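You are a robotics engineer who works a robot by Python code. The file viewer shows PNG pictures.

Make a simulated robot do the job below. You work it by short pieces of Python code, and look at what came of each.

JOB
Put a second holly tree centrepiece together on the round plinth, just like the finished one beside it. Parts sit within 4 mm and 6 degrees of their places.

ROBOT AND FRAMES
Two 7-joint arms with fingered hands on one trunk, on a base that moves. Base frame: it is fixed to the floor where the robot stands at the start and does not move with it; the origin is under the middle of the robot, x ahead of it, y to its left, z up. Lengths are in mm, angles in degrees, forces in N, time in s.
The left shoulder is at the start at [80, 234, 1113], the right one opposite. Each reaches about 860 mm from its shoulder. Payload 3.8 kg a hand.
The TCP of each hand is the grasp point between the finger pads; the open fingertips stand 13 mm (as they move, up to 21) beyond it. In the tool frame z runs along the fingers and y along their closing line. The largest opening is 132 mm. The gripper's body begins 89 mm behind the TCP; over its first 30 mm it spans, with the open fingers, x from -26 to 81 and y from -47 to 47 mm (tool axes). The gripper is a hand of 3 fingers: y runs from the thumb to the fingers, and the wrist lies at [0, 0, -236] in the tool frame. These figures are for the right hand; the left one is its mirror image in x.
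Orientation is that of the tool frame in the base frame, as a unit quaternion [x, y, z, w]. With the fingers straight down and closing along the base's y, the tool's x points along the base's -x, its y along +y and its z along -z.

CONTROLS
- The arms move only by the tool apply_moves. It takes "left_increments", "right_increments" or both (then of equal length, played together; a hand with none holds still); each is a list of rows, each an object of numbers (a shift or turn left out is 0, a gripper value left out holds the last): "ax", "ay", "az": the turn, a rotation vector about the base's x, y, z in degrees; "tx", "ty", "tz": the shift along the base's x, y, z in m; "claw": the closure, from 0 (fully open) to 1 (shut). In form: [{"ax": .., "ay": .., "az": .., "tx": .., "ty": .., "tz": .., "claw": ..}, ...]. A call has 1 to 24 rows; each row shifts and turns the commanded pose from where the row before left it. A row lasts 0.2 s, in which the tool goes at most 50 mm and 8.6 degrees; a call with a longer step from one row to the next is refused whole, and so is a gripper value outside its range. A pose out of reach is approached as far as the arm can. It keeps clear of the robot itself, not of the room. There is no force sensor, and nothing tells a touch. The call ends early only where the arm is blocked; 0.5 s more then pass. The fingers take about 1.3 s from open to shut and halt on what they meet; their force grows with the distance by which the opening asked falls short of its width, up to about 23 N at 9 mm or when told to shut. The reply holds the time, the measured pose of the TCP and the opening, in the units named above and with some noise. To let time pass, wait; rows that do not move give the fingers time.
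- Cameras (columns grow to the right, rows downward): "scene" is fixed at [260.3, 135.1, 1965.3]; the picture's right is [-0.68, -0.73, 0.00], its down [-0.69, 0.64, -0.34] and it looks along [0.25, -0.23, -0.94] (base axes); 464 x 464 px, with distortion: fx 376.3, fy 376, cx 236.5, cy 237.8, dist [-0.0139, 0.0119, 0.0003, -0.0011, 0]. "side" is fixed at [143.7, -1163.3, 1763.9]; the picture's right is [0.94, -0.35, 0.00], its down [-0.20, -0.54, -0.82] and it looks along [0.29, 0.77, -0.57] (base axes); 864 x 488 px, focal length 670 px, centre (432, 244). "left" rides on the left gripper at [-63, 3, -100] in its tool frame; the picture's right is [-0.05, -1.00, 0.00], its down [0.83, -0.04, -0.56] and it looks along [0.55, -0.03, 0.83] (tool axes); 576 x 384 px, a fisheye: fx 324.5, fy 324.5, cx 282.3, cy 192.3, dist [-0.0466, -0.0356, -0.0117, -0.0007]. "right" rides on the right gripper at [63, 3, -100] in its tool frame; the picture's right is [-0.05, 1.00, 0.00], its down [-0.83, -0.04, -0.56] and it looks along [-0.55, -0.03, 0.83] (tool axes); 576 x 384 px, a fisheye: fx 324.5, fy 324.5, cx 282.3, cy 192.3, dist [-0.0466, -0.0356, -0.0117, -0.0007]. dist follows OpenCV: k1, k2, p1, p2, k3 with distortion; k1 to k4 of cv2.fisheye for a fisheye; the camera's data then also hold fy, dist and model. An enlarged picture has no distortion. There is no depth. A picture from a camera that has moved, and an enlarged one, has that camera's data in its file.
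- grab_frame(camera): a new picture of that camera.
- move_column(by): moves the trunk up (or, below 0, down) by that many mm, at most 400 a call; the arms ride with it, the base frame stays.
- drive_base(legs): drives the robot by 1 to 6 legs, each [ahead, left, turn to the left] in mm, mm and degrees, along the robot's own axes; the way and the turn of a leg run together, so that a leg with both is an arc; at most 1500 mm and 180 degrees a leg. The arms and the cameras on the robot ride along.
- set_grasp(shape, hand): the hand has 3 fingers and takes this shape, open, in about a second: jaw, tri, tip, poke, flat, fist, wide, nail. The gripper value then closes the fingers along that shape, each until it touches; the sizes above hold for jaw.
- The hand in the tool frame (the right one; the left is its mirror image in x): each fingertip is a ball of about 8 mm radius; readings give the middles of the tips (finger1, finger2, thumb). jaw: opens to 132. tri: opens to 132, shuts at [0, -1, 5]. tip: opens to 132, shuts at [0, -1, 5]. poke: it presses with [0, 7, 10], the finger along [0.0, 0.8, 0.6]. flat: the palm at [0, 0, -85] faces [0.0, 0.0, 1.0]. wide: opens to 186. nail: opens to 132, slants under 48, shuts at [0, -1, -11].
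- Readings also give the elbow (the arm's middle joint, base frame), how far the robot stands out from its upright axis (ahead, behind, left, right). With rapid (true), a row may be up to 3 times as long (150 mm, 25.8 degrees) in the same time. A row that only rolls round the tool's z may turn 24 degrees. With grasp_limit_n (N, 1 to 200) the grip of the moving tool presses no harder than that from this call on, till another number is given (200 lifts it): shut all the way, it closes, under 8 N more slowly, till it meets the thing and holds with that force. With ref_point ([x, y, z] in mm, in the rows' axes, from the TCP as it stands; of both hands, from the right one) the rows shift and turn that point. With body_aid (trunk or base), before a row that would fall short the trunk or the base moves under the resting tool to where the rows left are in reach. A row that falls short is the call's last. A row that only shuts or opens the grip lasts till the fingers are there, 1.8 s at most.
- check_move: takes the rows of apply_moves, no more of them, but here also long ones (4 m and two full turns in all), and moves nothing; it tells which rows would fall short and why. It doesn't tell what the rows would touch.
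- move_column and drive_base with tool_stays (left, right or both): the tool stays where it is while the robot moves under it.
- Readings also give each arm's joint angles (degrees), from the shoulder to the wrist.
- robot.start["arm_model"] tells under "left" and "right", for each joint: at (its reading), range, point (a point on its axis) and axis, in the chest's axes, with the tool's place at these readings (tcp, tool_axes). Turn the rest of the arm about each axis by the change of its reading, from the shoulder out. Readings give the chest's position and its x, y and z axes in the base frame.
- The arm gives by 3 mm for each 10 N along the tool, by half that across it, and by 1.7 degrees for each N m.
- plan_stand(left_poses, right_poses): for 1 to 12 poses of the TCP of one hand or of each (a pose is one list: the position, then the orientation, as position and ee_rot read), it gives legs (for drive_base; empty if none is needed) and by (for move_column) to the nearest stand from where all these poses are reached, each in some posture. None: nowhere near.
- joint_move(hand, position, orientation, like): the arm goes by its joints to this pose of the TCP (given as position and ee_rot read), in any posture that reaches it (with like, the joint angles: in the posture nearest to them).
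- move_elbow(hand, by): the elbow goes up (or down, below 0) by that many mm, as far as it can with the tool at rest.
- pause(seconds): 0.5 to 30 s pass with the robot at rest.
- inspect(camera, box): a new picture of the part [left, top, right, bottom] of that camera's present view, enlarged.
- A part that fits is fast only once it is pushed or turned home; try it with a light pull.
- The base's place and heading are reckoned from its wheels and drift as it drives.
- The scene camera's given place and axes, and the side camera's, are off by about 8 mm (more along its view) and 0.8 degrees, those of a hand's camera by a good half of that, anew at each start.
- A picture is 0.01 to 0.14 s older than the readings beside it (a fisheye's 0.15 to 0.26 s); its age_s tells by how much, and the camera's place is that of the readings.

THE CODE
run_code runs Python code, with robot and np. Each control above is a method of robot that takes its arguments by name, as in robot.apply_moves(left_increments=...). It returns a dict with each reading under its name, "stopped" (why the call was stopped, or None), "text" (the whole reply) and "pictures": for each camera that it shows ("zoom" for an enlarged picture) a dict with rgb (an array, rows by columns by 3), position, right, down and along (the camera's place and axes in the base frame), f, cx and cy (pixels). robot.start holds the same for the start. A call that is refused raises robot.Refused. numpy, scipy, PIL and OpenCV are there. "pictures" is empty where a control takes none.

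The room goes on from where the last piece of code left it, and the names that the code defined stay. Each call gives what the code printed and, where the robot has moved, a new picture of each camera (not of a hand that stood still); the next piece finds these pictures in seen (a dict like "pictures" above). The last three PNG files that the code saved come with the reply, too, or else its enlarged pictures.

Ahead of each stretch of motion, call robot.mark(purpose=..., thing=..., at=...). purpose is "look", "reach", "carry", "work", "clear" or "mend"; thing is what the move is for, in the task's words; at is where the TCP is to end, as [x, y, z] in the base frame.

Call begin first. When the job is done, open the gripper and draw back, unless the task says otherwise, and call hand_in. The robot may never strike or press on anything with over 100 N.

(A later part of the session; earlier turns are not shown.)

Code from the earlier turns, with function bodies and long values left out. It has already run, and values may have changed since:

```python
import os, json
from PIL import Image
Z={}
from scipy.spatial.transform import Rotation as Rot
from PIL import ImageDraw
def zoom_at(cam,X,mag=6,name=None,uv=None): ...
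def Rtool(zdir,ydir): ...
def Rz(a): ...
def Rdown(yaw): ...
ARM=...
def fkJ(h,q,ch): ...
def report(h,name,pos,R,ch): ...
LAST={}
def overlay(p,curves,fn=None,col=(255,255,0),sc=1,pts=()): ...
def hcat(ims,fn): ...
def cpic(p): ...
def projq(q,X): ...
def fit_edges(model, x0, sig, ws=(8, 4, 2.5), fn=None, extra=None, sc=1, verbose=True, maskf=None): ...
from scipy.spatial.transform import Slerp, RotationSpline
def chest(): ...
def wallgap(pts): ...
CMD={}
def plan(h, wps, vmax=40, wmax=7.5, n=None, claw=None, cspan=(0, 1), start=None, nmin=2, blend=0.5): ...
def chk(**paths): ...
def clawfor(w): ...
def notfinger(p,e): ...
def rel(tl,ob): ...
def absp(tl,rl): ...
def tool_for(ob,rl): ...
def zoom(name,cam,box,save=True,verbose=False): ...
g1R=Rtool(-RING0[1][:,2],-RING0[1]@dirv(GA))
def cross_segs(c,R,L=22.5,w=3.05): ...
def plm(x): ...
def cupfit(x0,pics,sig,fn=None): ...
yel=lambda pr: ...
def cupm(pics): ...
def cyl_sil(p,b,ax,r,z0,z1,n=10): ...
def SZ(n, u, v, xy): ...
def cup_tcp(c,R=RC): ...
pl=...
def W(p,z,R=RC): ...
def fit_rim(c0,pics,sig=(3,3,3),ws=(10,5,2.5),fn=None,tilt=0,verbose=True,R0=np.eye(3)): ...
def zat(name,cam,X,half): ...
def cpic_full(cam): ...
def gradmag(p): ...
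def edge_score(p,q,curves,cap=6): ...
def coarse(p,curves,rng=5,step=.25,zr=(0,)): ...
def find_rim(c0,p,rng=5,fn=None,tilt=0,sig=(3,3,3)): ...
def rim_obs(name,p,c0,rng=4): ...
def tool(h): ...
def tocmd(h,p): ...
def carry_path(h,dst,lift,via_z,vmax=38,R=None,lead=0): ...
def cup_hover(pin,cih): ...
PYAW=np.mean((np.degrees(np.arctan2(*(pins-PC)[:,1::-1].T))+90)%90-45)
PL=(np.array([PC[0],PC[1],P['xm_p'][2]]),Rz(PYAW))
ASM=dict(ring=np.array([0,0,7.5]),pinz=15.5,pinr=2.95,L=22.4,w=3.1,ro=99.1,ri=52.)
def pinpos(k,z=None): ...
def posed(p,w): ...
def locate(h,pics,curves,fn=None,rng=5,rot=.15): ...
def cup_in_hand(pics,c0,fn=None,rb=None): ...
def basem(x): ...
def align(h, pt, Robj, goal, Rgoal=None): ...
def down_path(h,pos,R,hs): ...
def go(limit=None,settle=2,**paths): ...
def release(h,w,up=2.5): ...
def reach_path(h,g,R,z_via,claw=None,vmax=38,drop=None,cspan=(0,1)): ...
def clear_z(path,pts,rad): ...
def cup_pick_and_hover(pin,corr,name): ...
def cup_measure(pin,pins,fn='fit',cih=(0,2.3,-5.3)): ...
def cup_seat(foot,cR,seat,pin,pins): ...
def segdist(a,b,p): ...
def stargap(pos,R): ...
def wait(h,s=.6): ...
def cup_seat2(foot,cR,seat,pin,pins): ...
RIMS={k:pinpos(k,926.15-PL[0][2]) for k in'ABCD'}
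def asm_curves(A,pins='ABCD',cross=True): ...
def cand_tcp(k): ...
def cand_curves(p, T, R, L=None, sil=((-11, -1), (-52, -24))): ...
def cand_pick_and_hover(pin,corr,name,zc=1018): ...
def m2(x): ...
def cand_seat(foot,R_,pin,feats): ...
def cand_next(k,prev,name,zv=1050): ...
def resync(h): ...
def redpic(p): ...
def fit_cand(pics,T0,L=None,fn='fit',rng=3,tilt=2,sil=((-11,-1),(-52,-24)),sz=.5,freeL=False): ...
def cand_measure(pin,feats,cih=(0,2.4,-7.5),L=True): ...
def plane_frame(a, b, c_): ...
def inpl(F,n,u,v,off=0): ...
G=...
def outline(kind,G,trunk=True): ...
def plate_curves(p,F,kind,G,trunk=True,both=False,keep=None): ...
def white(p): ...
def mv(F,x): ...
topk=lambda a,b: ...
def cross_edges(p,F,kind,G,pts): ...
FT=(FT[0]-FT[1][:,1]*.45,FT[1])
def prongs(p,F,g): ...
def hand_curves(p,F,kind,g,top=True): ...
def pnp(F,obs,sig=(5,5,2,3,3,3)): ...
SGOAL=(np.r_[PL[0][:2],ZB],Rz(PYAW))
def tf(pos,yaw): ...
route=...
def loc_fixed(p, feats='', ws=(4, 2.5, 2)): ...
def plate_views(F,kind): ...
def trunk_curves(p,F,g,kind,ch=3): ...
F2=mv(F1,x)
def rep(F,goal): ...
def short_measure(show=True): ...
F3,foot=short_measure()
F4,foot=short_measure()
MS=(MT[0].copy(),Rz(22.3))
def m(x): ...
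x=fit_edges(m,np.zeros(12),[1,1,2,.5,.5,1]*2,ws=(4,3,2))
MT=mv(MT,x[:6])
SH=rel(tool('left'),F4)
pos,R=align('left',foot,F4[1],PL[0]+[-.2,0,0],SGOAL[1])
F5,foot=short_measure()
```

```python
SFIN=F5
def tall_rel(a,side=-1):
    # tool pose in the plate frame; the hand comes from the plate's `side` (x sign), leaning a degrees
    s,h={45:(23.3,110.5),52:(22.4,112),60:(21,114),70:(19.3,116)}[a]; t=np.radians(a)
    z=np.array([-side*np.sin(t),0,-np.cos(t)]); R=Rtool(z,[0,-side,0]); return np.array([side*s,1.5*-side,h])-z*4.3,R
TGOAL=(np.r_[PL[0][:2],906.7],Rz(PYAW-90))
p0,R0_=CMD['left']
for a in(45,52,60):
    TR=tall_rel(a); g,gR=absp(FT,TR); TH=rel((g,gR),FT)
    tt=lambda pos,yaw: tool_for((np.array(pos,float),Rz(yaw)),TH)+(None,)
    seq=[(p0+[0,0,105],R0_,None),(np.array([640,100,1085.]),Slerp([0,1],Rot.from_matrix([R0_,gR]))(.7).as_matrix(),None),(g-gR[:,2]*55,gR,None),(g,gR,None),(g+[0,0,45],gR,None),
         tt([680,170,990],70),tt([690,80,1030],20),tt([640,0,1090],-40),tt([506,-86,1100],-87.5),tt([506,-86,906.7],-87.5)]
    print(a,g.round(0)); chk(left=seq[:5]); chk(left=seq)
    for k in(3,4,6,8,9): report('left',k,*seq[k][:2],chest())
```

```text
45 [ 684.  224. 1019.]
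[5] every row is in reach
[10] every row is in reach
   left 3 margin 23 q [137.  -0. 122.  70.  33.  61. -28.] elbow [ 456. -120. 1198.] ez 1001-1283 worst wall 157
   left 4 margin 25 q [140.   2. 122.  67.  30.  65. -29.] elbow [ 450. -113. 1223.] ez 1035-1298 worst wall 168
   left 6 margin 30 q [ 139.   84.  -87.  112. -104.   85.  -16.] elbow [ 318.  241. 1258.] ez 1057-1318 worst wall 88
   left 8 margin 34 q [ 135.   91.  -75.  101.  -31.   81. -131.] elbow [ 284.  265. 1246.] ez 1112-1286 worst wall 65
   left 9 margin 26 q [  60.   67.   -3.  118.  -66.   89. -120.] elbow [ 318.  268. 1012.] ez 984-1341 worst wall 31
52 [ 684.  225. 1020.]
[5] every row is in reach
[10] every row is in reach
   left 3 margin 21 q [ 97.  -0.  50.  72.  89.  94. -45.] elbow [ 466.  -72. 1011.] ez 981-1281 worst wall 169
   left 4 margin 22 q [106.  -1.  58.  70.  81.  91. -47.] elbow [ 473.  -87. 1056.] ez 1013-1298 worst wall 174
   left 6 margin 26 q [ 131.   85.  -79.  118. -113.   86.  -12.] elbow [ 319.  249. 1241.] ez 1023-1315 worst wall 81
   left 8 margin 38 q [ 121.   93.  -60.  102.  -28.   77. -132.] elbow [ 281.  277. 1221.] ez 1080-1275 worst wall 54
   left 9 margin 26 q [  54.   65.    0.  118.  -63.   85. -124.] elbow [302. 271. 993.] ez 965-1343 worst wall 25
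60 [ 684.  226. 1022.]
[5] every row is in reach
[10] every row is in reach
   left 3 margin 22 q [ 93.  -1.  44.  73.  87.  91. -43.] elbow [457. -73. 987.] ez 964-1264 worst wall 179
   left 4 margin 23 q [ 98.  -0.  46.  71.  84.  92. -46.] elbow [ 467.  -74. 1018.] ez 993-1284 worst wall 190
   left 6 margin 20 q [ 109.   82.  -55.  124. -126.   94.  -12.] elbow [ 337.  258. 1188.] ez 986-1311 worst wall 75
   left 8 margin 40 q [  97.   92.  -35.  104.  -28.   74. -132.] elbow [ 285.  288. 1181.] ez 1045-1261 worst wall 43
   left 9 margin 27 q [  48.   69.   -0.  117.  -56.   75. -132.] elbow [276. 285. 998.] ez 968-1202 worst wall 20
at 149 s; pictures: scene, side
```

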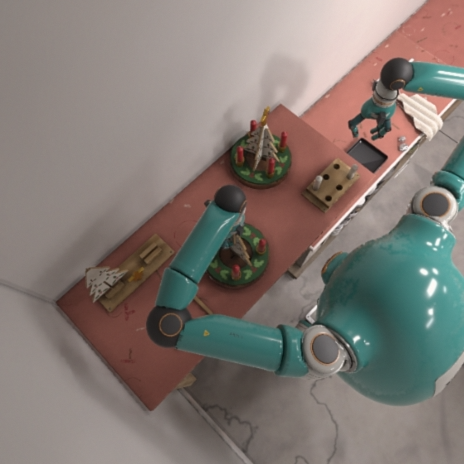

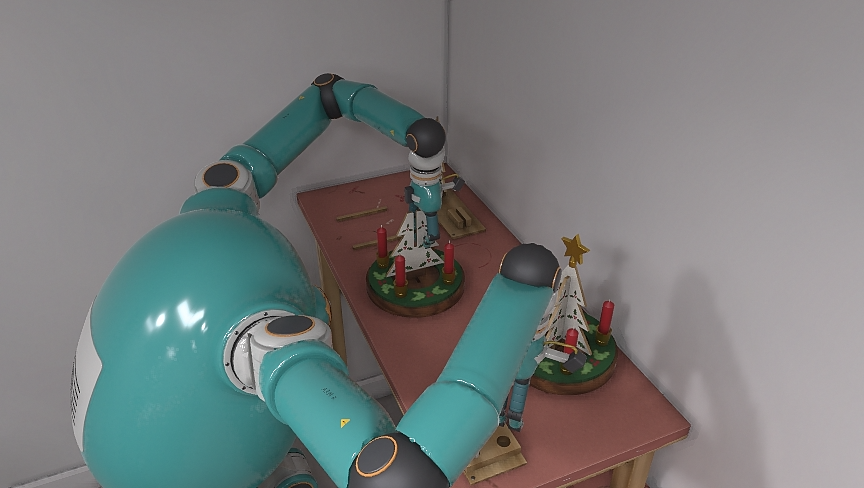

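```python
def track(h,q,poses,ch,Wt=np.ones(7),k=0,qr=None,lim=4,sub=4):
    q=np.array(q,float); out=[]; r=ARM[h]['rng']; prev=fkJ(h,q,ch)[:2]
    for pos,R,*_ in poses:
        n=max(sub,int(np.linalg.norm(pos-prev[0])/10),int(np.degrees(Rot.from_matrix(R@prev[1].T).magnitude())/3)); sl=Slerp([0,1],Rot.from_matrix([prev[1],R]))
        for t in np.arange(1,n+1)/n:
            pt=prev[0]+(pos-prev[0])*t; Rt=sl(t).as_matrix()
            for it in range(3):
                tcp,Rc,pts,J=fkJ(h,q,ch); e=np.r_[(pt-tcp)/200,Rot.from_matrix(Rt@Rc.T).as_rotvec()]
                Jp=(Wt[:,None]*J.T)@np.linalg.inv(J@(Wt[:,None]*J.T)+1e-5*np.eye(6)); dq=np.degrees(Jp@e); N=np.eye(7)-Jp@J
                if k and it==0: dq+=k*N@(qr-q)
                qn=q+dq; v=np.clip(qn,r[:,0]+lim,r[:,1]-lim)-qn
                if abs(v).max()>0: j=np.argmax(abs(v)); dq+=N[:,j]*v[j]*N[j,j]/(N[j,j]**2+1e-4)
                q=q+dq
        prev=(pos,R); out.append((q.copy(),fkJ(h,q,ch)[2],np.linalg.norm(fkJ(h,q,ch)[0]-pos)))
    return out
ch=chest()
tests=[([121.3,46.1,-67.5,115.5,-73.2,94.6,7.9],[(np.array([491.2,174.1,915]),g1R)],[87.5,106.2,-63.7,115.2,-73.1,80.5,-56.8]),
([87,105.5,-62.2,115.6,-73.7,81.2,-55.4],[(np.array([486.4,-156.5,919]),Rdown(75))],[109.5,51.7,-68.7,121.1,-83.9,93,-15.2]),
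([107.9,50.7,-70,120.8,-86,92.1,-15.2],pl,[126.8,62.5,-79.8,55.9,-77.3,107,21.8]),
([117.5,65.8,-84.1,62.3,-75.6,96.9,21.1],route,[121.6,66,-73,112.7,-70.7,94,-16.1])]
for q0,ps,q1 in tests: print((track('left',q0,ps,ch)[-1][0]-q1).round(0))
OBST=[np.array([506+s,-86,z]) for s,z in[(15,1051),(-15,1051),(39,1003),(-39,1003)]]+[np.r_[RIMS[k][:2],999] for k in'ABCD']
def treegap(pts): return round(min(min(segdist(pts[3],pts[5],p),segdist(pts[1],pts[3],p)) for p in OBST)-57)
for a in(45,52):
    TR=tall_rel(a); g,gR=absp(FT,TR); TH=rel((g,gR),FT)
    tt=lambda pos,yaw: tool_for((np.array(pos,float),Rz(yaw)),TH)+(None,)
    seq=[(p0+[0,0,105],R0_,None),(np.array([640,100,1085.]),Slerp([0,1],Rot.from_matrix([R0_,gR]))(.7).as_matrix(),None),(g-gR[:,2]*55,gR,None),(g,gR,None),(g+[0,0,45],gR,None),
         tt([680,170,990],70),tt([690,80,1030],20),tt([640,0,1090],-40),tt([506,-86,1100],-87.5),tt([506,-86,906.7],-87.5)]
    for q,pts,e in track('left',LAST['left_joint angles'],seq,ch): print(a,q.round(0),pts[3].round(0),'tree',treegap(pts),'wall',round(wallgap(pts)),round(e,1))
```

```text
[ 3. -0. -4. -0. -0. -1.  0.]
[-2. -0.  3. -0.  0.  2. -0.]
[-3. -0.  7.  0. -4.  3.  1.]
[ 0.  0. -0. -0.  0. -0. -1.]
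45 [129.  64. -70. 105. -65. 103. -18.] [ 406.  170. 1239.] tree 191 wall 166 0.0
45 [136.  65. -94.  89. -92. 111.  14.] [ 395.  168. 1261.] tree 195 wall 167 0.0
45 [ 131.   58. -102.   68. -103.  110.   26.] [ 427.  144. 1232.] tree 188 wall 193 0.0
45 [ 127.   62. -103.   71. -105.  105.   26.] [ 419.  167. 1215.] tree 180 wall 169 0.0
45 [ 131.   62. -103.   68. -105.  108.   21.] [ 415.  161. 1233.] tree 207 wall 175 0.0
45 [ 138.   68.  -99.   92. -105.  106.   19.] [ 383.  181. 1264.] tree 191 wall 155 0.0
45 [ 142.   84.  -91.  112. -103.   83.  -15.] [ 315.  239. 1265.] tree 222 wall 93 0.0
45 [139.  95. -81. 102. -60.  67. -92.] [ 265.  273. 1245.] tree 256 wall 57 0.0
45 [ 135.   91.  -75.  101.  -31.   81. -131.] [ 284.  265. 1246.] tree 254 wall 66 0.0
45 [ 116.   98.  -85.  120.  -38.   56. -147.] [ 263.  290. 1201.] tree 180 wall 40 0.0
52 [129.  64. -70. 105. -65. 103. -18.] [ 406.  170. 1239.] tree 191 wall 166 0.0
52 [138.  64. -98.  91. -94. 111.  16.] [ 397.  160. 1267.] tree 180 wall 176 0.0
52 [ 132.   55. -107.   70. -105.  111.   29.] [ 433.  130. 1233.] tree 166 wall 207 0.0
52 [ 128.   60. -109.   72. -107.  106.   29.] [ 425.  155. 1219.] tree 161 wall 182 0.0
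52 [ 132.   60. -108.   70. -107.  108.   24.] [ 420.  151. 1237.] tree 192 wall 185 0.0
52 [ 141.   66. -105.   95. -108.  106.   23.] [ 385.  172. 1273.] tree 167 wall 164 0.0
52 [ 146.   85.  -98.  118. -111.   80.   -9.] [ 304.  242. 1271.] tree 200 wall 90 0.0
52 [145. 100. -90. 107. -59.  57. -94.] [ 241.  283. 1241.] tree 258 wall 46 0.0
52 [ 140.   95.  -85.  103.  -24.   74. -138.] [ 264.  273. 1246.] tree 256 wall 57 0.0
52 [ 122.  100.  -96.  120.  -28.   52. -158.] [ 253.  293. 1205.] tree 180 wall 37 0.0
at 149 s; pictures: none, as the robot has not moved
```

```python
def tall_rel(a=50,s=22.6,h=111.6,side=-1):
    t=np.radians(a); z=np.array([-side*np.sin(t),0,-np.cos(t)]); R=Rtool(z,[0,-side,0]); return np.array([side*s,1.3*-side,h])-z*4.3,R
TR=tall_rel(); g,gR=absp(FT,TR)
robot.mark(purpose='clear',thing='short tree half (slot at the top)',at=[529,-83,1075])
p0,R0_=CMD['left']; p1=p0+[0,0,4]-R0_[:,1]*1.5
path=[(p0+[0,0,4],R0_,None),(p0+[0,0,4],R0_,clawfor(19))]
pv=R0_[:,1]*-2.5; pv[2]=0
path+=[(p0+[0,0,z]+pv*f,R0_,None) for z,f in[(12,.3),(30,.6),(55,.8),(80,1)]]
r=go(left=path,settle=0)
robot.mark(purpose='reach',thing='tall tree half (slot at the bottom)',at=g.round(1).tolist())
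p0,R0_=CMD['left']
path=plan('left',[(p0+[0,0,45],R0_),([650,130,1090],Slerp([0,1],Rot.from_matrix([R0_,gR]))(.8).as_matrix()),(g-gR[:,2]*40,gR)],vmax=36,wmax=8.2,claw=clawfor(30),cspan=(.3,.8))
r=chk(left=path); assert 'every row' in r['text']
tr=track('left',LAST['left_joint angles'],path,chest()); print(min(treegap(x[1]) for x in tr),min(wallgap(x[1]) for x in tr),' '.join(str(p_.round(0)) for p_,_,_ in path))
r=go(left=path,settle=3)
zoom('l14','left',[190,0,380,330]); zoom('s15','side',[343,205,487,305]); zoom('s15t','side',[385,110,529,210]);
```

```text
left cmd [ 529.09  -85.86 1048.07] state-cmd [0.08 0.02 0.01] read-cmd [ 1.41  0.16 -0.87] rot [ 0.19 -0.08 -0.2 ] grip 17.8 
   q [127.5, 64.1, -72.3, 107.9, -66.8, 100.2, -17.0] elbow [410.0, 172.5, 1231.3] tips [[-12.1, 17.7, 5.3], [12.0, 16.6, 5.3], [0.4, -17.8, 3.8]]
t 151.5 stopped None chest [135.8, -241.0, 1100.0] []
[16] every row is in reach
173 155.6674486975899 [ 529.  -86. 1059.] [ 530.  -84. 1083.] [ 539.  -68. 1093.] [ 551.  -47. 1093.] [ 562.  -27. 1092.] [ 574.   -6. 1092.] [ 586.   15. 1092.] [ 598.   36. 1091.] [ 609.   57. 1091.] [ 621.   78. 1091.] [ 633.   99. 1090.] [ 644.  120. 1087.] [ 657.  143. 1079.] [ 671.  168. 1064.] [ 682.  186. 1051.] [ 686.  194. 1046.]
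left cmd [ 686.02  194.27 1045.7 ] state-cmd [-0.36  0.23  0.13] read-cmd [ 0.58 -1.67  0.2 ] rot [ 0.16  0.21 -0.12] grip 28.8 
   q [136.4, 55.6, -117.1, 70.5, -97.5, 104.1, 28.8] elbow [428.0, 128.3, 1252.8] tips [[-12.2, 22.9, 5.3], [11.9, 23.0, 4.7], [-0.0, -24.1, 4.0]]
t 155.6 stopped None chest [135.2, -240.6, 1101.6] []
at 156 s; pictures: scene, left, side, l14.png, s15.png, s15t.png
```

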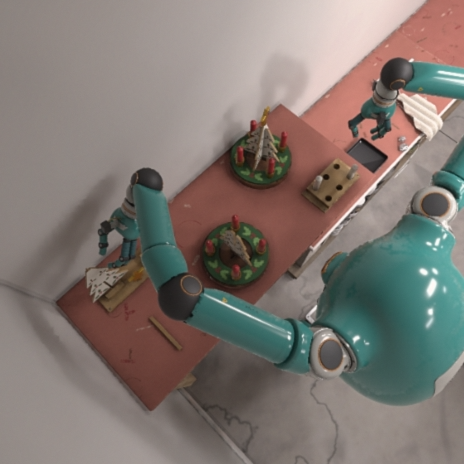

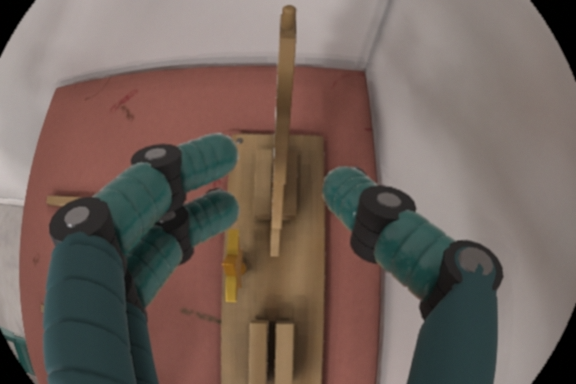

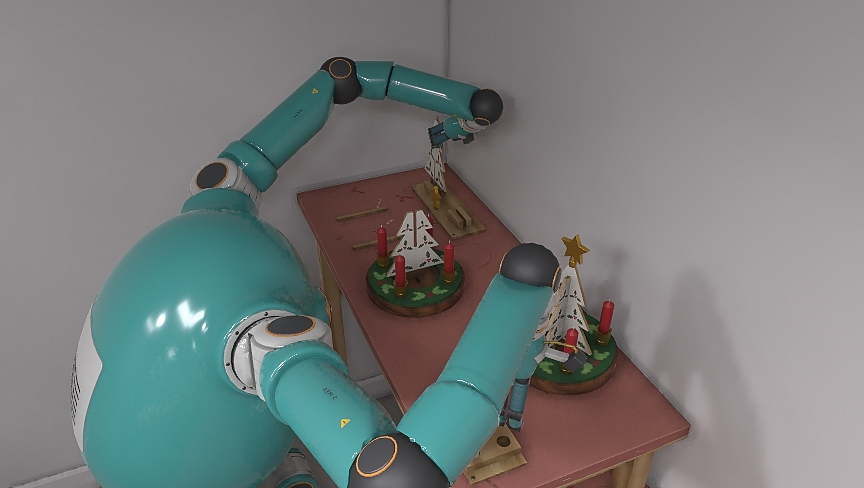

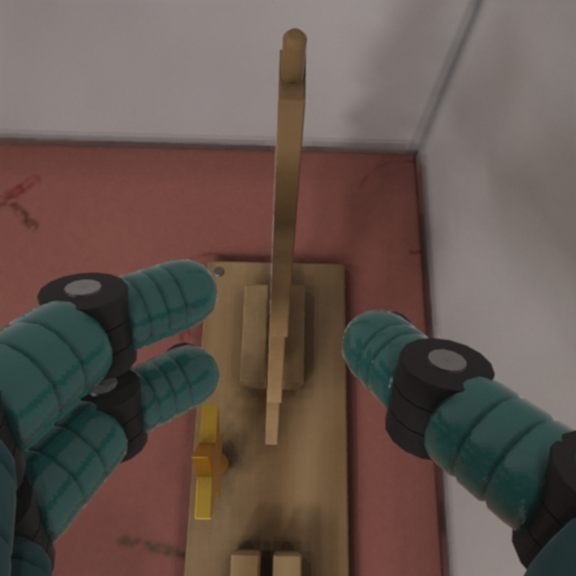

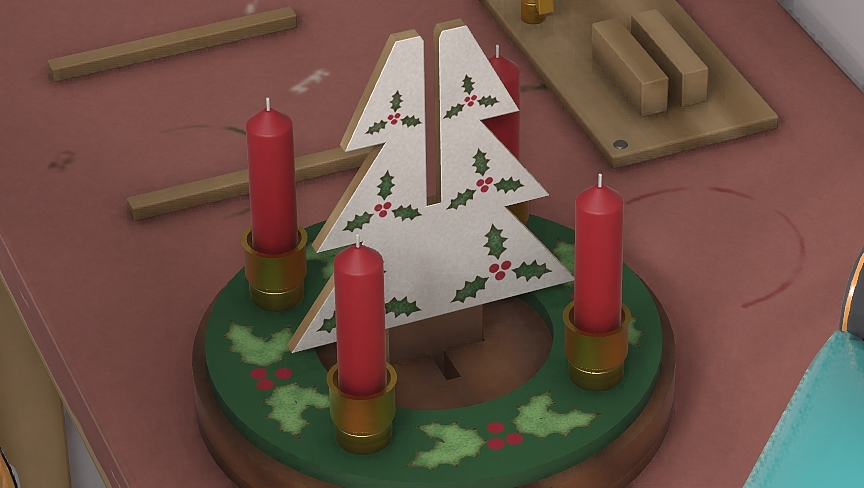

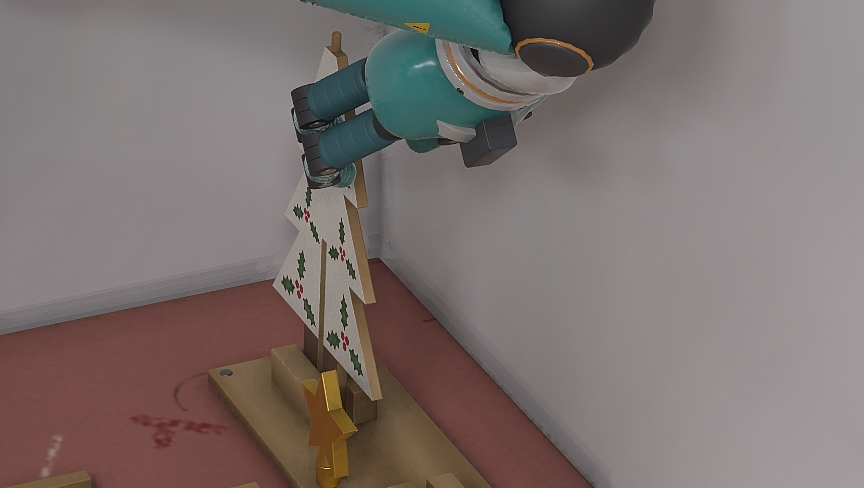

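```python
V=plate_views(SFIN,'short')
def m(x):
    F=mv(SFIN,x); return [c for k in V for c in plate_curves(V[k],F,'short',G,False)]
x=fit_edges(m,np.zeros(6),[1,1,1,1,1,1],ws=(6,4,2.5,2),maskf=notfinger); SREST=mv(SFIN,x); rep(SREST,SGOAL); print('top',PL[1].T@(SREST[0]+SREST[1][:,2]*144-PL[0]))
zoom('l14b','left',[235,0,335,140],save=False); zoom('l14c','left',[225,140,335,310],save=False)
F1=pnp(FT,[('l14',(-G['w3'],3,G['h3']),(272,335)),('l14',(-G['w3'],-3,G['h3']),(288,336)),('l14',(-G['w2'],3,G['h2']),(267,402)),('l14',(-G['w1'],3,0),(265,443)),('l14',(-G['w1'],-3,0),(277,444)),('l14',(-G['wt'],3,G['ht']),(278,96)),('l14',(-G['wt'],-3,G['ht']),(305,98))],sig=(2,2,1,.2,.2,.2))
def m(x):
    F=mv(F1,x); return [c for n in['l14','l14b','l14c'] for c in hand_curves(Z[n],F,'tall',G)]
x=fit_edges(m,np.zeros(6),[1,1,.5,.1,.2,.2],ws=(5,3,2),fn='fit',maskf=notfinger); FT1=mv(F1,x)
print(absp(FT1,TR)[0],absp(FT,TR)[0])
```

```text
fixed cam shifts [0.57 1.32] [ 0.19 -0.04]
n 597 inl 0.96 med 0.28 x [ 0.   -0.36 -0.03 -0.32 -0.21 -0.4 ] sd [0.07 0.07 0.06 0.05 0.04 0.06]
foot - slot (plinth axes) [ -0.1   -0.03 -18.24] rot [-0.11 -0.08  0.03]
top [ -0.34   0.34 164.3 ]
pnp [-0.33  0.69  1.02  0.08  0.03  0.01] res 2.3
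n 192 inl 0.86 med 0.35 x [ 0.03 -0.04 -0.72  0.    0.02 -0.44] sd [0.27 0.1  0.19 0.05 0.08 0.24]
[ 683.59  225.22 1020.16] [ 683.98  224.76 1019.9 ]
at 156 s; pictures: fit.png
```

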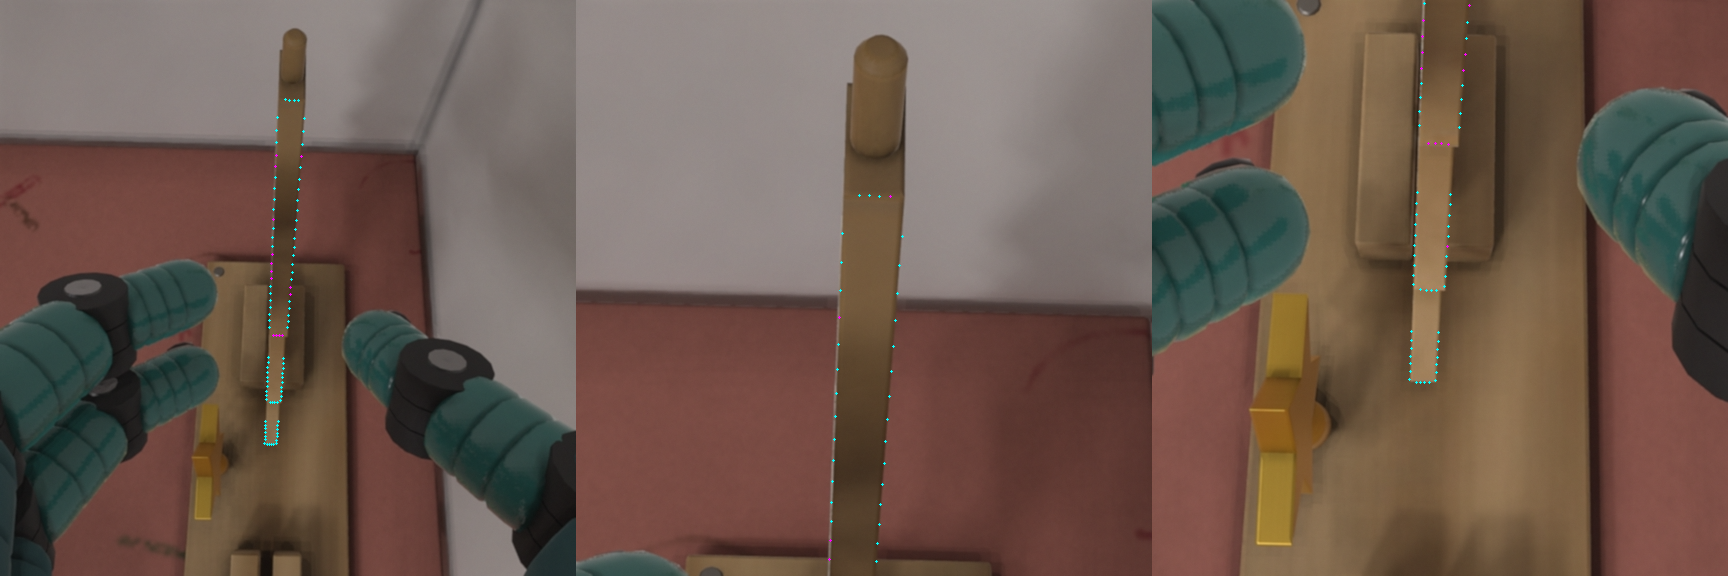

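```python
g,gR=absp(FT1,TR); g=tocmd('left',g)
path=plan('left',[(g,gR)],vmax=13)
r=go(left=path+[(g,gR,None),(g,gR,1.0)],settle=1)
zoom('l15','left',[190,0,380,330]); zoom('s16t','side',[385,110,529,210]);
```

```text
left cmd [ 683.95  224.99 1020.04] state-cmd [-0.28  0.51 -0.04] read-cmd [ 0.55  0.11 -0.24] rot [0.   0.23 0.35] grip 0.4 
   q [133.8, 58.6, -118.1, 71.8, -99.7, 100.5, 28.9] elbow [423.9, 147.7, 1240.8] tips [[-11.9, 8.9, 6.1], [12.1, 8.9, 5.5], [-0.0, -8.0, 3.5]]
t 158.5 stopped None chest [135.2, -240.5, 1101.5] []
at 159 s; pictures: scene, left, side, l15.png, s16t.png
```

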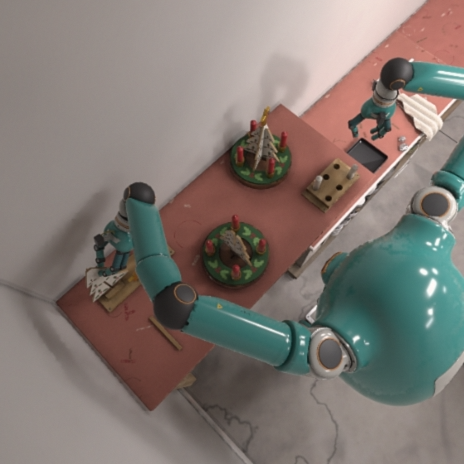

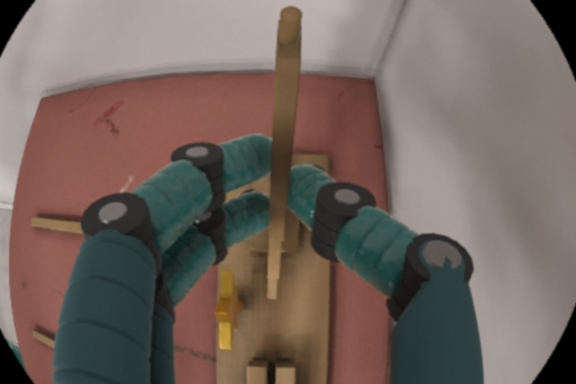

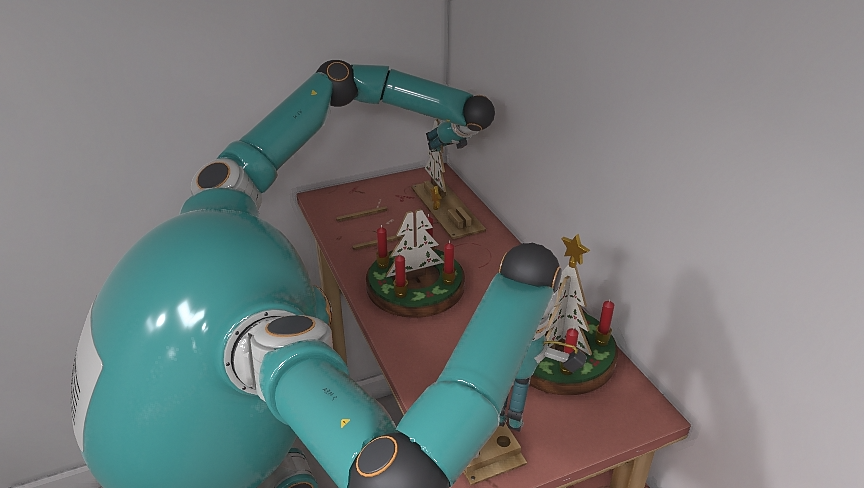

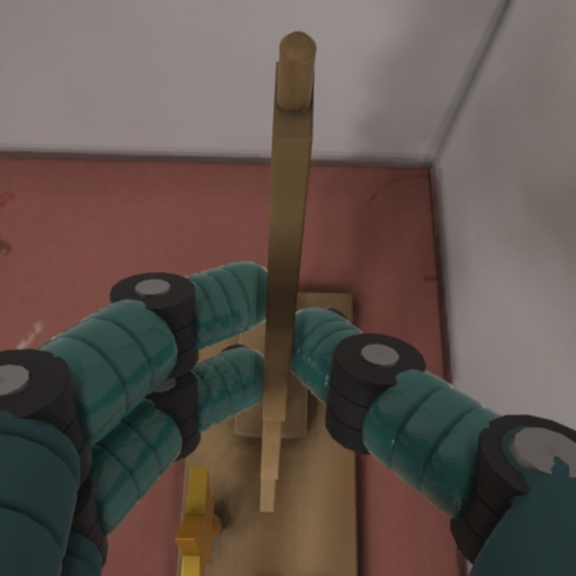

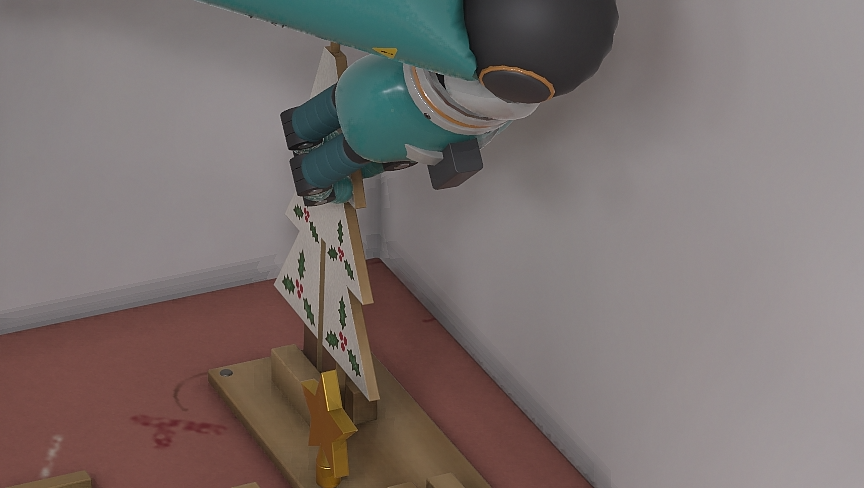

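```python
TH=rel(tool('left'),FT1); resync('left')
tt=lambda pos,yaw: tool_for((np.array(pos,float),Rz(yaw)),TH)
g,gR=CMD['left']; up=FT1[1][:,2]
tg=tool_for(TGOAL,TH); print(tg[0])
pa=[(g+up*z,gR,None) for z in(5,15,29)]
pb=plan('left',[tt([683,243,965],90),tt([685,170,1020],66),tt([678,75,1080],12),tt([615,-15,1120],-45),tt([507,-86,1118],PYAW-90),tt([506.5,-85.7,1100],PYAW-90)],vmax=36,wmax=8.3,start=pa[-1][:2])
path=pa+pb; print(len(path))
tr=track('left',LAST['left_joint angles'],path,chest())
obst=OBST+[np.array([652,176,935.])]
for (p_,R_,_),(q,pts,e) in zip(path,tr):
    F=absp((p_,R_),TH); low=[F[0]+F[1]@[s,0,-38.5 if abs(s)<23 else 0] for s in np.linspace(-66,66,25)]
    print(F[0].round(0),'gap',round(min(np.linalg.norm(a-b) for a in low for b in obst)),'xmax',round(max(a[0] for a in low)),q.round(0),'wall',round(wallgap(pts)),'tree',treegap(pts))
chk(left=path[:24]); chk(left=path[1::2]+path[-1:]);
```

```text
[ 506.61  -60.08 1020.9 ]
28
[682. 251. 911.] gap 41 xmax 684 [ 134.   59. -118.   72. -100.  101.   29.] wall 189 tree 172
[682. 251. 921.] gap 36 xmax 684 [ 135.   59. -118.   71. -100.  101.   28.] wall 190 tree 180
[682. 251. 935.] gap 34 xmax 684 [ 136.   59. -118.   71. -100.  102.   26.] wall 191 tree 190
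[683. 248. 946.] gap 34 xmax 684 [ 138.   59. -118.   72. -100.  103.   26.] wall 190 tree 195
[683. 238. 967.] gap 44 xmax 685 [ 141.   61. -117.   75. -100.  103.   25.] wall 187 tree 200
[684. 215. 987.] gap 36 xmax 695 [ 145.   63. -116.   83. -101.  103.   23.] wall 179 tree 198
[ 684.  190. 1006.] gap 42 xmax 704 [ 148.   65. -115.   89. -102.  101.   20.] wall 173 tree 197
[ 684.  167. 1022.] gap 58 xmax 713 [ 151.   67. -113.   95. -103.  100.   17.] wall 165 tree 200
[ 684.  154. 1031.] gap 70 xmax 721 [ 153.   70. -112.  100. -104.   97.   12.] wall 151 tree 203
[ 684.  140. 1040.] gap 82 xmax 729 [ 155.   74. -111.  105. -105.   93.    7.] wall 137 tree 210
[ 684.  125. 1049.] gap 96 xmax 735 [ 156.   77. -109.  108. -105.   90.    2.] wall 123 tree 219
[ 682.  111. 1058.] gap 111 xmax 739 [ 157.   81. -108.  111. -104.   86.   -5.] wall 110 tree 231
[ 680.   96. 1067.] gap 126 xmax 740 [ 158.   84. -106.  113. -103.   82.  -12.] wall 98 tree 242
[ 676.   81. 1075.] gap 133 xmax 739 [ 159.   87. -105.  115. -101.   78.  -20.] wall 86 tree 255
[ 670.   67. 1082.] gap 131 xmax 736 [ 159.   90. -104.  115.  -97.   73.  -28.] wall 76 tree 262
[ 664.   54. 1089.] gap 131 xmax 730 [ 160.   93. -102.  115.  -93.   69.  -38.] wall 67 tree 262
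[ 657.   41. 1095.] gap 122 xmax 722 [ 159.   95. -101.  115.  -87.   66.  -48.] wall 60 tree 262
[ 648.   27. 1101.] gap 114 xmax 711 [ 159.   97. -100.  113.  -80.   63.  -59.] wall 55 tree 262
[ 639.   15. 1106.] gap 107 xmax 698 [158.  98. -99. 111. -72.  62. -70.] wall 52 tree 262
[ 628.    2. 1110.] gap 100 xmax 683 [157.  99. -98. 109. -64.  61. -82.] wall 50 tree 261
[ 617.   -9. 1114.] gap 95 xmax 666 [156.  99. -97. 107. -56.  62. -93.] wall 50 tree 261
[ 601.  -24. 1117.] gap 88 xmax 643 [ 155.   98.  -96.  105.  -49.   64. -103.] wall 51 tree 261
[ 582.  -39. 1119.] gap 82 xmax 616 [ 154.   98.  -95.  103.  -42.   66. -112.] wall 52 tree 260
[ 561.  -53. 1119.] gap 58 xmax 587 [ 152.   97.  -94.  102.  -36.   69. -120.] wall 54 tree 260
[ 540.  -66. 1119.] gap 38 xmax 558 [ 151.   96.  -93.  101.  -31.   72. -127.] wall 57 tree 259
[ 519.  -79. 1118.] gap 29 xmax 527 [ 150.   94.  -92.  100.  -26.   75. -134.] wall 61 tree 259
[ 507.  -86. 1111.] gap 26 xmax 510 [ 149.   94.  -92.  101.  -24.   76. -138.] wall 63 tree 258
[ 506.  -86. 1100.] gap 18 xmax 509 [ 148.   94.  -92.  103.  -24.   75. -138.] wall 60 tree 258
[24] every row is in reach
[15] every row is in reach
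at 159 s; pictures: scene, side
```

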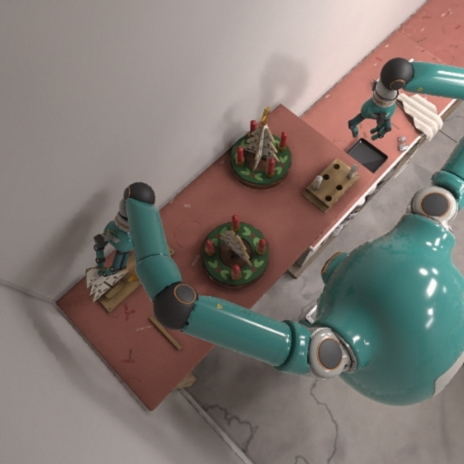

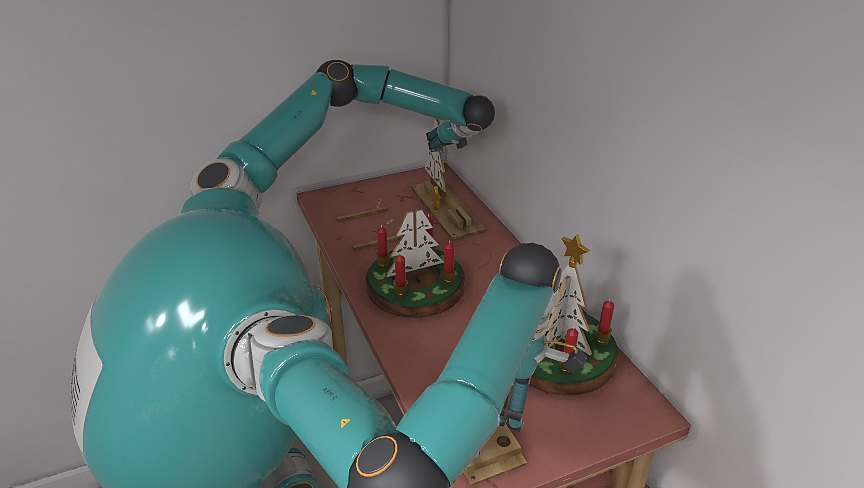

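```python
robot.mark(purpose='carry',thing='tall tree half (slot at the bottom)',at=[506.6,-60.1,1020.9])
r=go(left=path[:7],settle=0)
if not r['stopped']:
    r=go(left=path[7:],settle=3)
print(tool('left')); print(TH); print(TGOAL)
```

```text
left cmd [ 675.36  165.61 1119.72] state-cmd [-0.2  -0.11  0.19] read-cmd [ 0.14 -1.31 -0.02] rot [ 0.29 -0.17 -0.22] grip 0.4 
   q [148.5, 64.9, -115.5, 89.4, -102.0, 100.9, 20.5] elbow [377.2, 160.2, 1299.1] tips [[-11.9, 8.7, 5.6], [12.1, 8.9, 5.0], [-0.4, -7.6, 4.2]]
t 160.4 stopped None chest [135.0, -240.6, 1101.8] []
left cmd [ 506.61  -60.05 1214.2 ] state-cmd [-0.28 -0.11 -0.04] read-cmd [-0.61 -0.85  1.6 ] rot [-0.1   0.   -0.21] grip 0.5 
   q [138.1, 94.2, -80.8, 102.6, -25.9, 75.9, -136.0] elbow [268.6, 272.2, 1244.0] tips [[-12.2, 8.6, 6.4], [12.5, 9.3, 4.9], [0.1, -8.0, 4.0]]
t 165.2 stopped None chest [135.3, -241.5, 1102.7] []
(array([ 506.33,  -60.17, 1214.17]), array([[-0.03,  1.  ,  0.04],
       [ 0.64,  0.04, -0.77],
       [-0.77,  0.  , -0.64]]))
(array([70.94, -1.85, 93.08]), array([[-0.64,  0.  , -0.77],
       [-0.01,  1.  ,  0.  ],
       [ 0.77,  0.01, -0.64]]))
(array([506.49, -85.73, 906.7 ]), array([[ 0.04,  1.  ,  0.  ],
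       [-1.  ,  0.04,  0.  ],
       [ 0.  ,  0.  ,  1.  ]]))
at 165 s; pictures: scene, left, side
```

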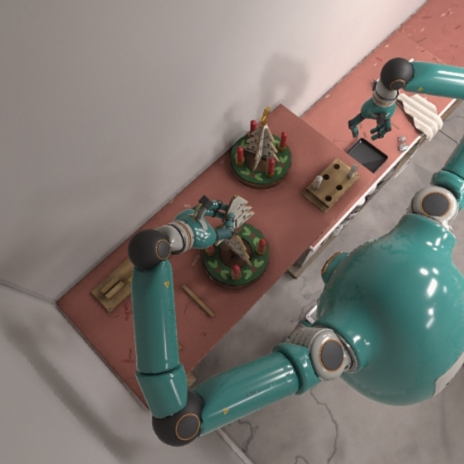

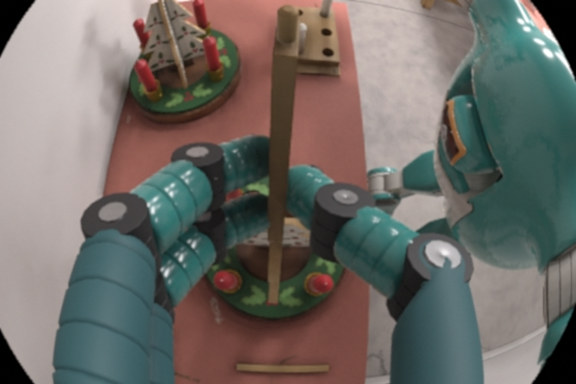

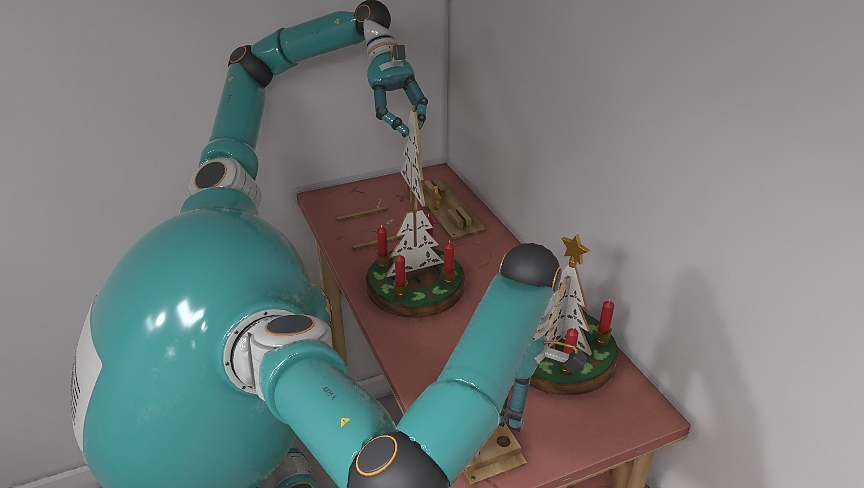

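```python
F1=absp(tool('left'),TH); print(F1)
a=zoom('l14','left',[150,0,420,340],save=False); b=zoom('l14b','left',[215,190,345,330],save=False)
s=zoom('s14','side',[360,100,470,290],save=False)
t=zoom('t14','scene',[195,185,275,290],save=False)
hcat([Image.fromarray(x['rgb']) for x in (a,b)],'v1')
hcat([Image.fromarray(x['rgb']) for x in (s,t)],'v2')
print(G)
```

```text
(array([ 506.12,  -86.01, 1100.01]), array([[ 0.04,  1.  ,  0.  ],
       [-1.  ,  0.04,  0.  ],
       [ 0.  , -0.  ,  1.  ]]))
{'w1': np.float64(66.17908440970857), 'w2': np.float64(53.21466951057473), 'w3': np.float64(39.04411042274993), 'h2': np.float64(48.92718323543702), 'h3': np.float64(95.99502899762142), 'n1': np.float64(32.20384400678028), 'n2': np.float64(21.08614040962986), 'th': np.float64(6.009816941157928), 'tw': np.float64(21.866312238178118), 'hb': np.float64(-38.5453720258981), 'ws': np.float64(15.446801403538982), 'hs': np.float64(144.05061709040513), 'sws': np.float64(3.270774026732161), 'hss': 59.5, 'wt': np.float64(7.211714496594284), 'ht': np.float64(163.26803355212778), 'swt': np.float64(3.0402725845383296), 'hst': 58.2, 'swm': np.float64(4.891428088641562)}
at 165 s; pictures: v1.png, v2.png
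```

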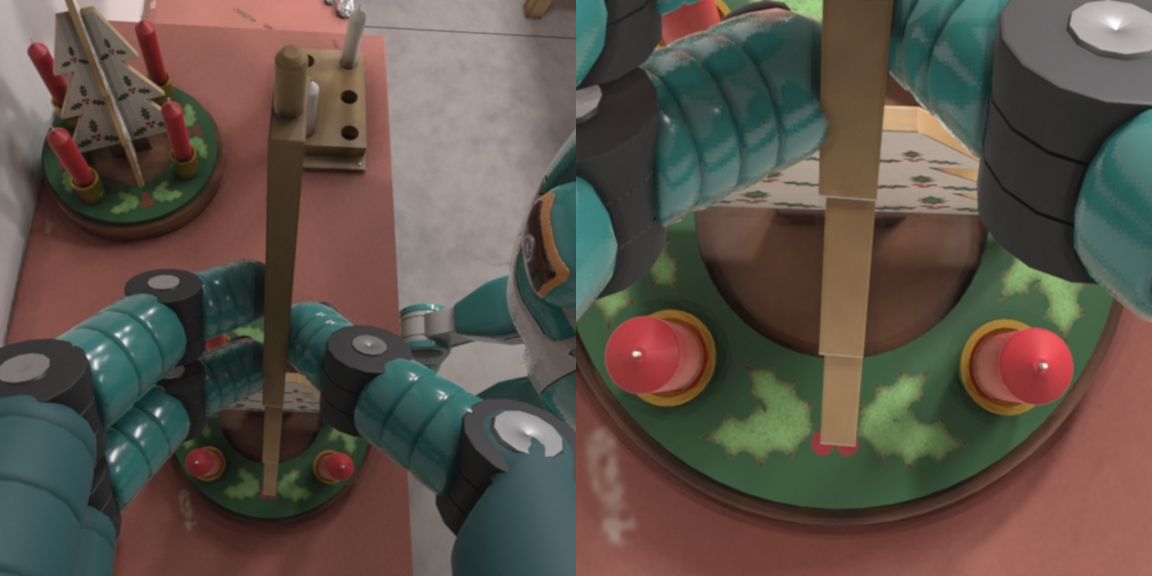

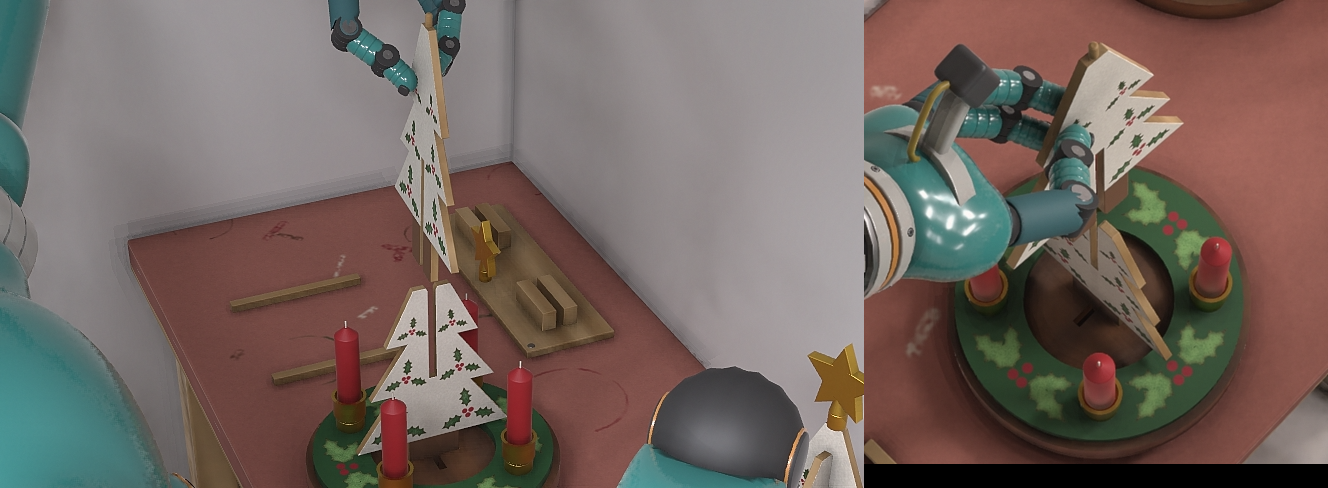

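```python
def tall_curves3d(F):
    o=[]
    for sd in(1,-1):
        for a_,b_ in outline('tall',G,True):
            o.append(np.array([F[0]+F[1]@[a_[0],sd*G['th']/2,a_[1]],F[0]+F[1]@[b_[0],sd*G['th']/2,b_[1]]]))
    return o
def short_curves3d(F):
    o=[]
    for sd in(1,-1):
        for a_,b_ in outline('short',G,True):
            o.append(np.array([F[0]+F[1]@[a_[0],sd*G['th']/2,a_[1]],F[0]+F[1]@[b_[0],sd*G['th']/2,b_[1]]]))
    return o
x=locate('left',[b,a],asm_curves(ASM,'bd'),rng=4,fn='loc')
s=zoom_at('side',F1[0]+[0,0,20]); t=zoom_at('scene',F1[0]+[0,0,30])
ims=[overlay(p,tall_curves3d(F1),sc=1) for p in (a,b)]
hcat(ims,'v1')
hcat([overlay(p,tall_curves3d(F1)+short_curves3d(SREST)) for p in (s,t)],'v2')
```

```text
n 443 inl 0.68 med 0.36 x [ 0.37 -1.52  1.97 -0.02  0.01 -0.04] sd [0.5  0.45 0.41 0.06 0.07 0.06]
at 165 s; pictures: loc.png, v1.png, v2.png
```

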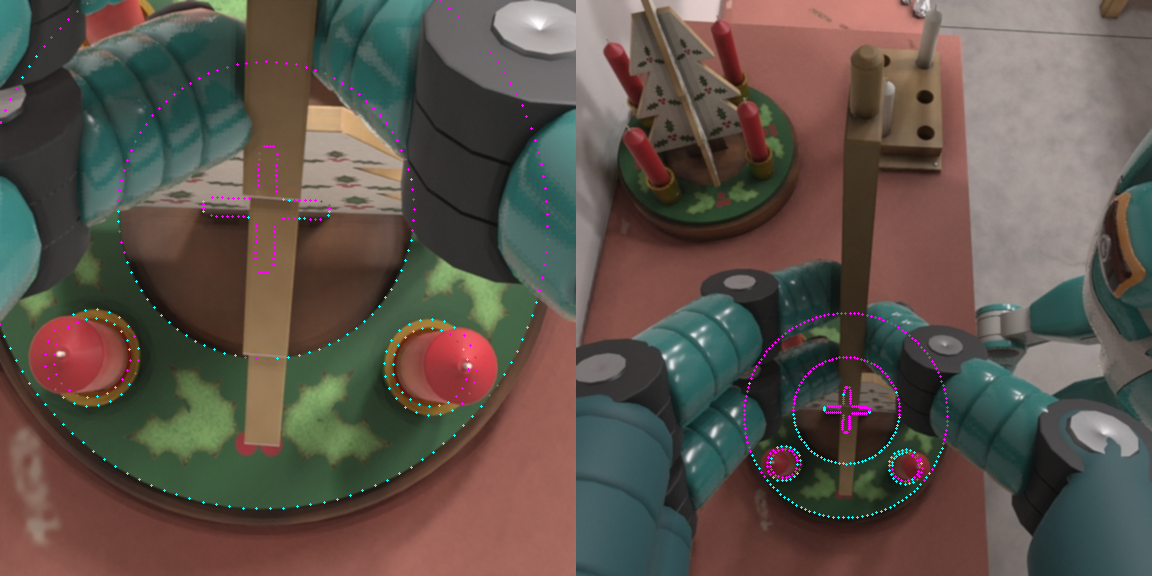

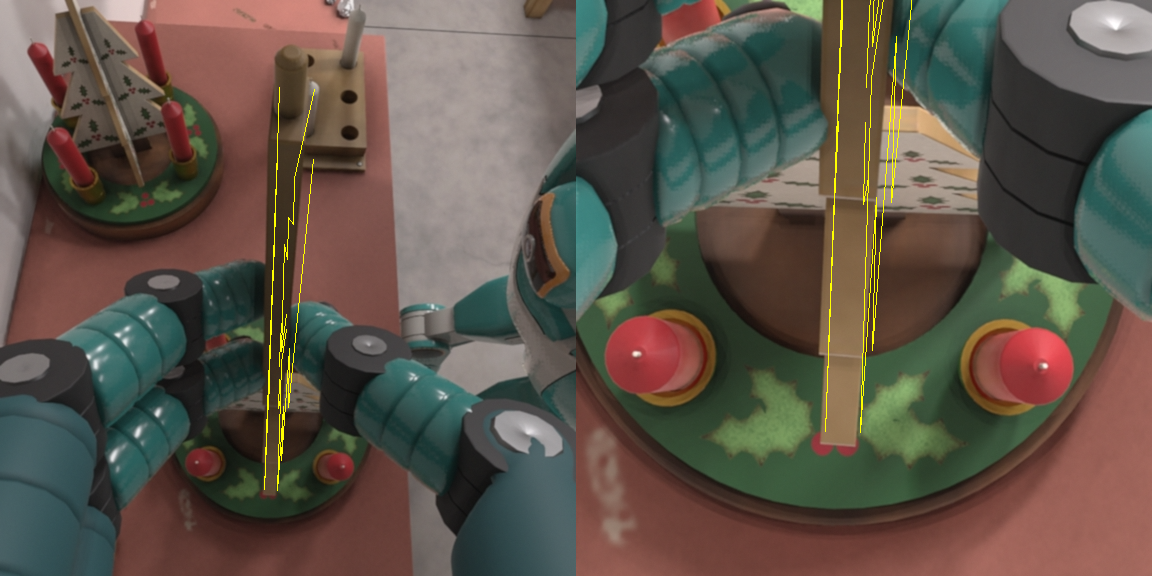

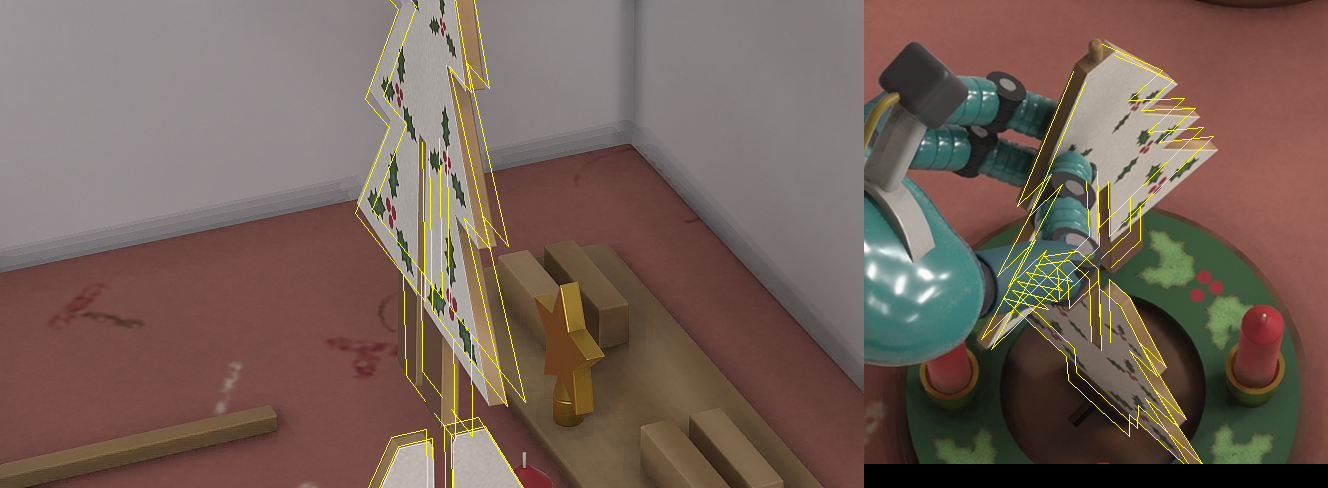

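```python
def views2(F,h=20):
    out={}
    s=zoom('sv','side',[343,228,487,309],save=False); out['side'],x1=loc_fixed(s)
    t=zoom('tv','scene',[197,215,274,292],save=False); out['scene'],x2=loc_fixed(t)
    for cam,k,xx,hh in[('side','side2',x1,h),('side','side3',x1,h+95),('scene','scene2',x2,h+20)]:
        p=zoom_at(cam,F[0]+F[1][:,2]*hh,name=None); q=cpic(p); q['cx']+=xx[0]; q['cy']+=xx[1]; out[k]=dict(q=q,p=p)
    print('fixed cam shifts',x1,x2); return out
def ovq(v,curves,crop=None,sc=2,col=(255,255,0)):
    raw=v.get('p',v); q=v['q'] if 'q' in v else cpic(v)
    im=Image.fromarray(raw['rgb']); im=im.resize((im.width*sc,im.height*sc),Image.BICUBIC); d=ImageDraw.Draw(im)
    for c in curves: d.line([tuple(x) for x in (projq(q,c)+.5)*sc-.5],fill=col)
    if crop: im=im.crop([c*sc for c in crop])
    return im
V=views2(F1)
ovq(V['side2'],[],(300,0,600,488),2).save('v1.png')
ovq(V['scene2'],[],None,2).save('v2.png')
hcat([ovq(V['side2'],short_curves3d(SREST),(300,0,600,488),2),ovq(V['side3'],[],(300,0,600,488),2)],'v3')
```

```text
fixed cam shifts [0.58 1.33] [ 0.17 -0.06]
at 165 s; pictures: v1.png, v2.png, v3.png
```

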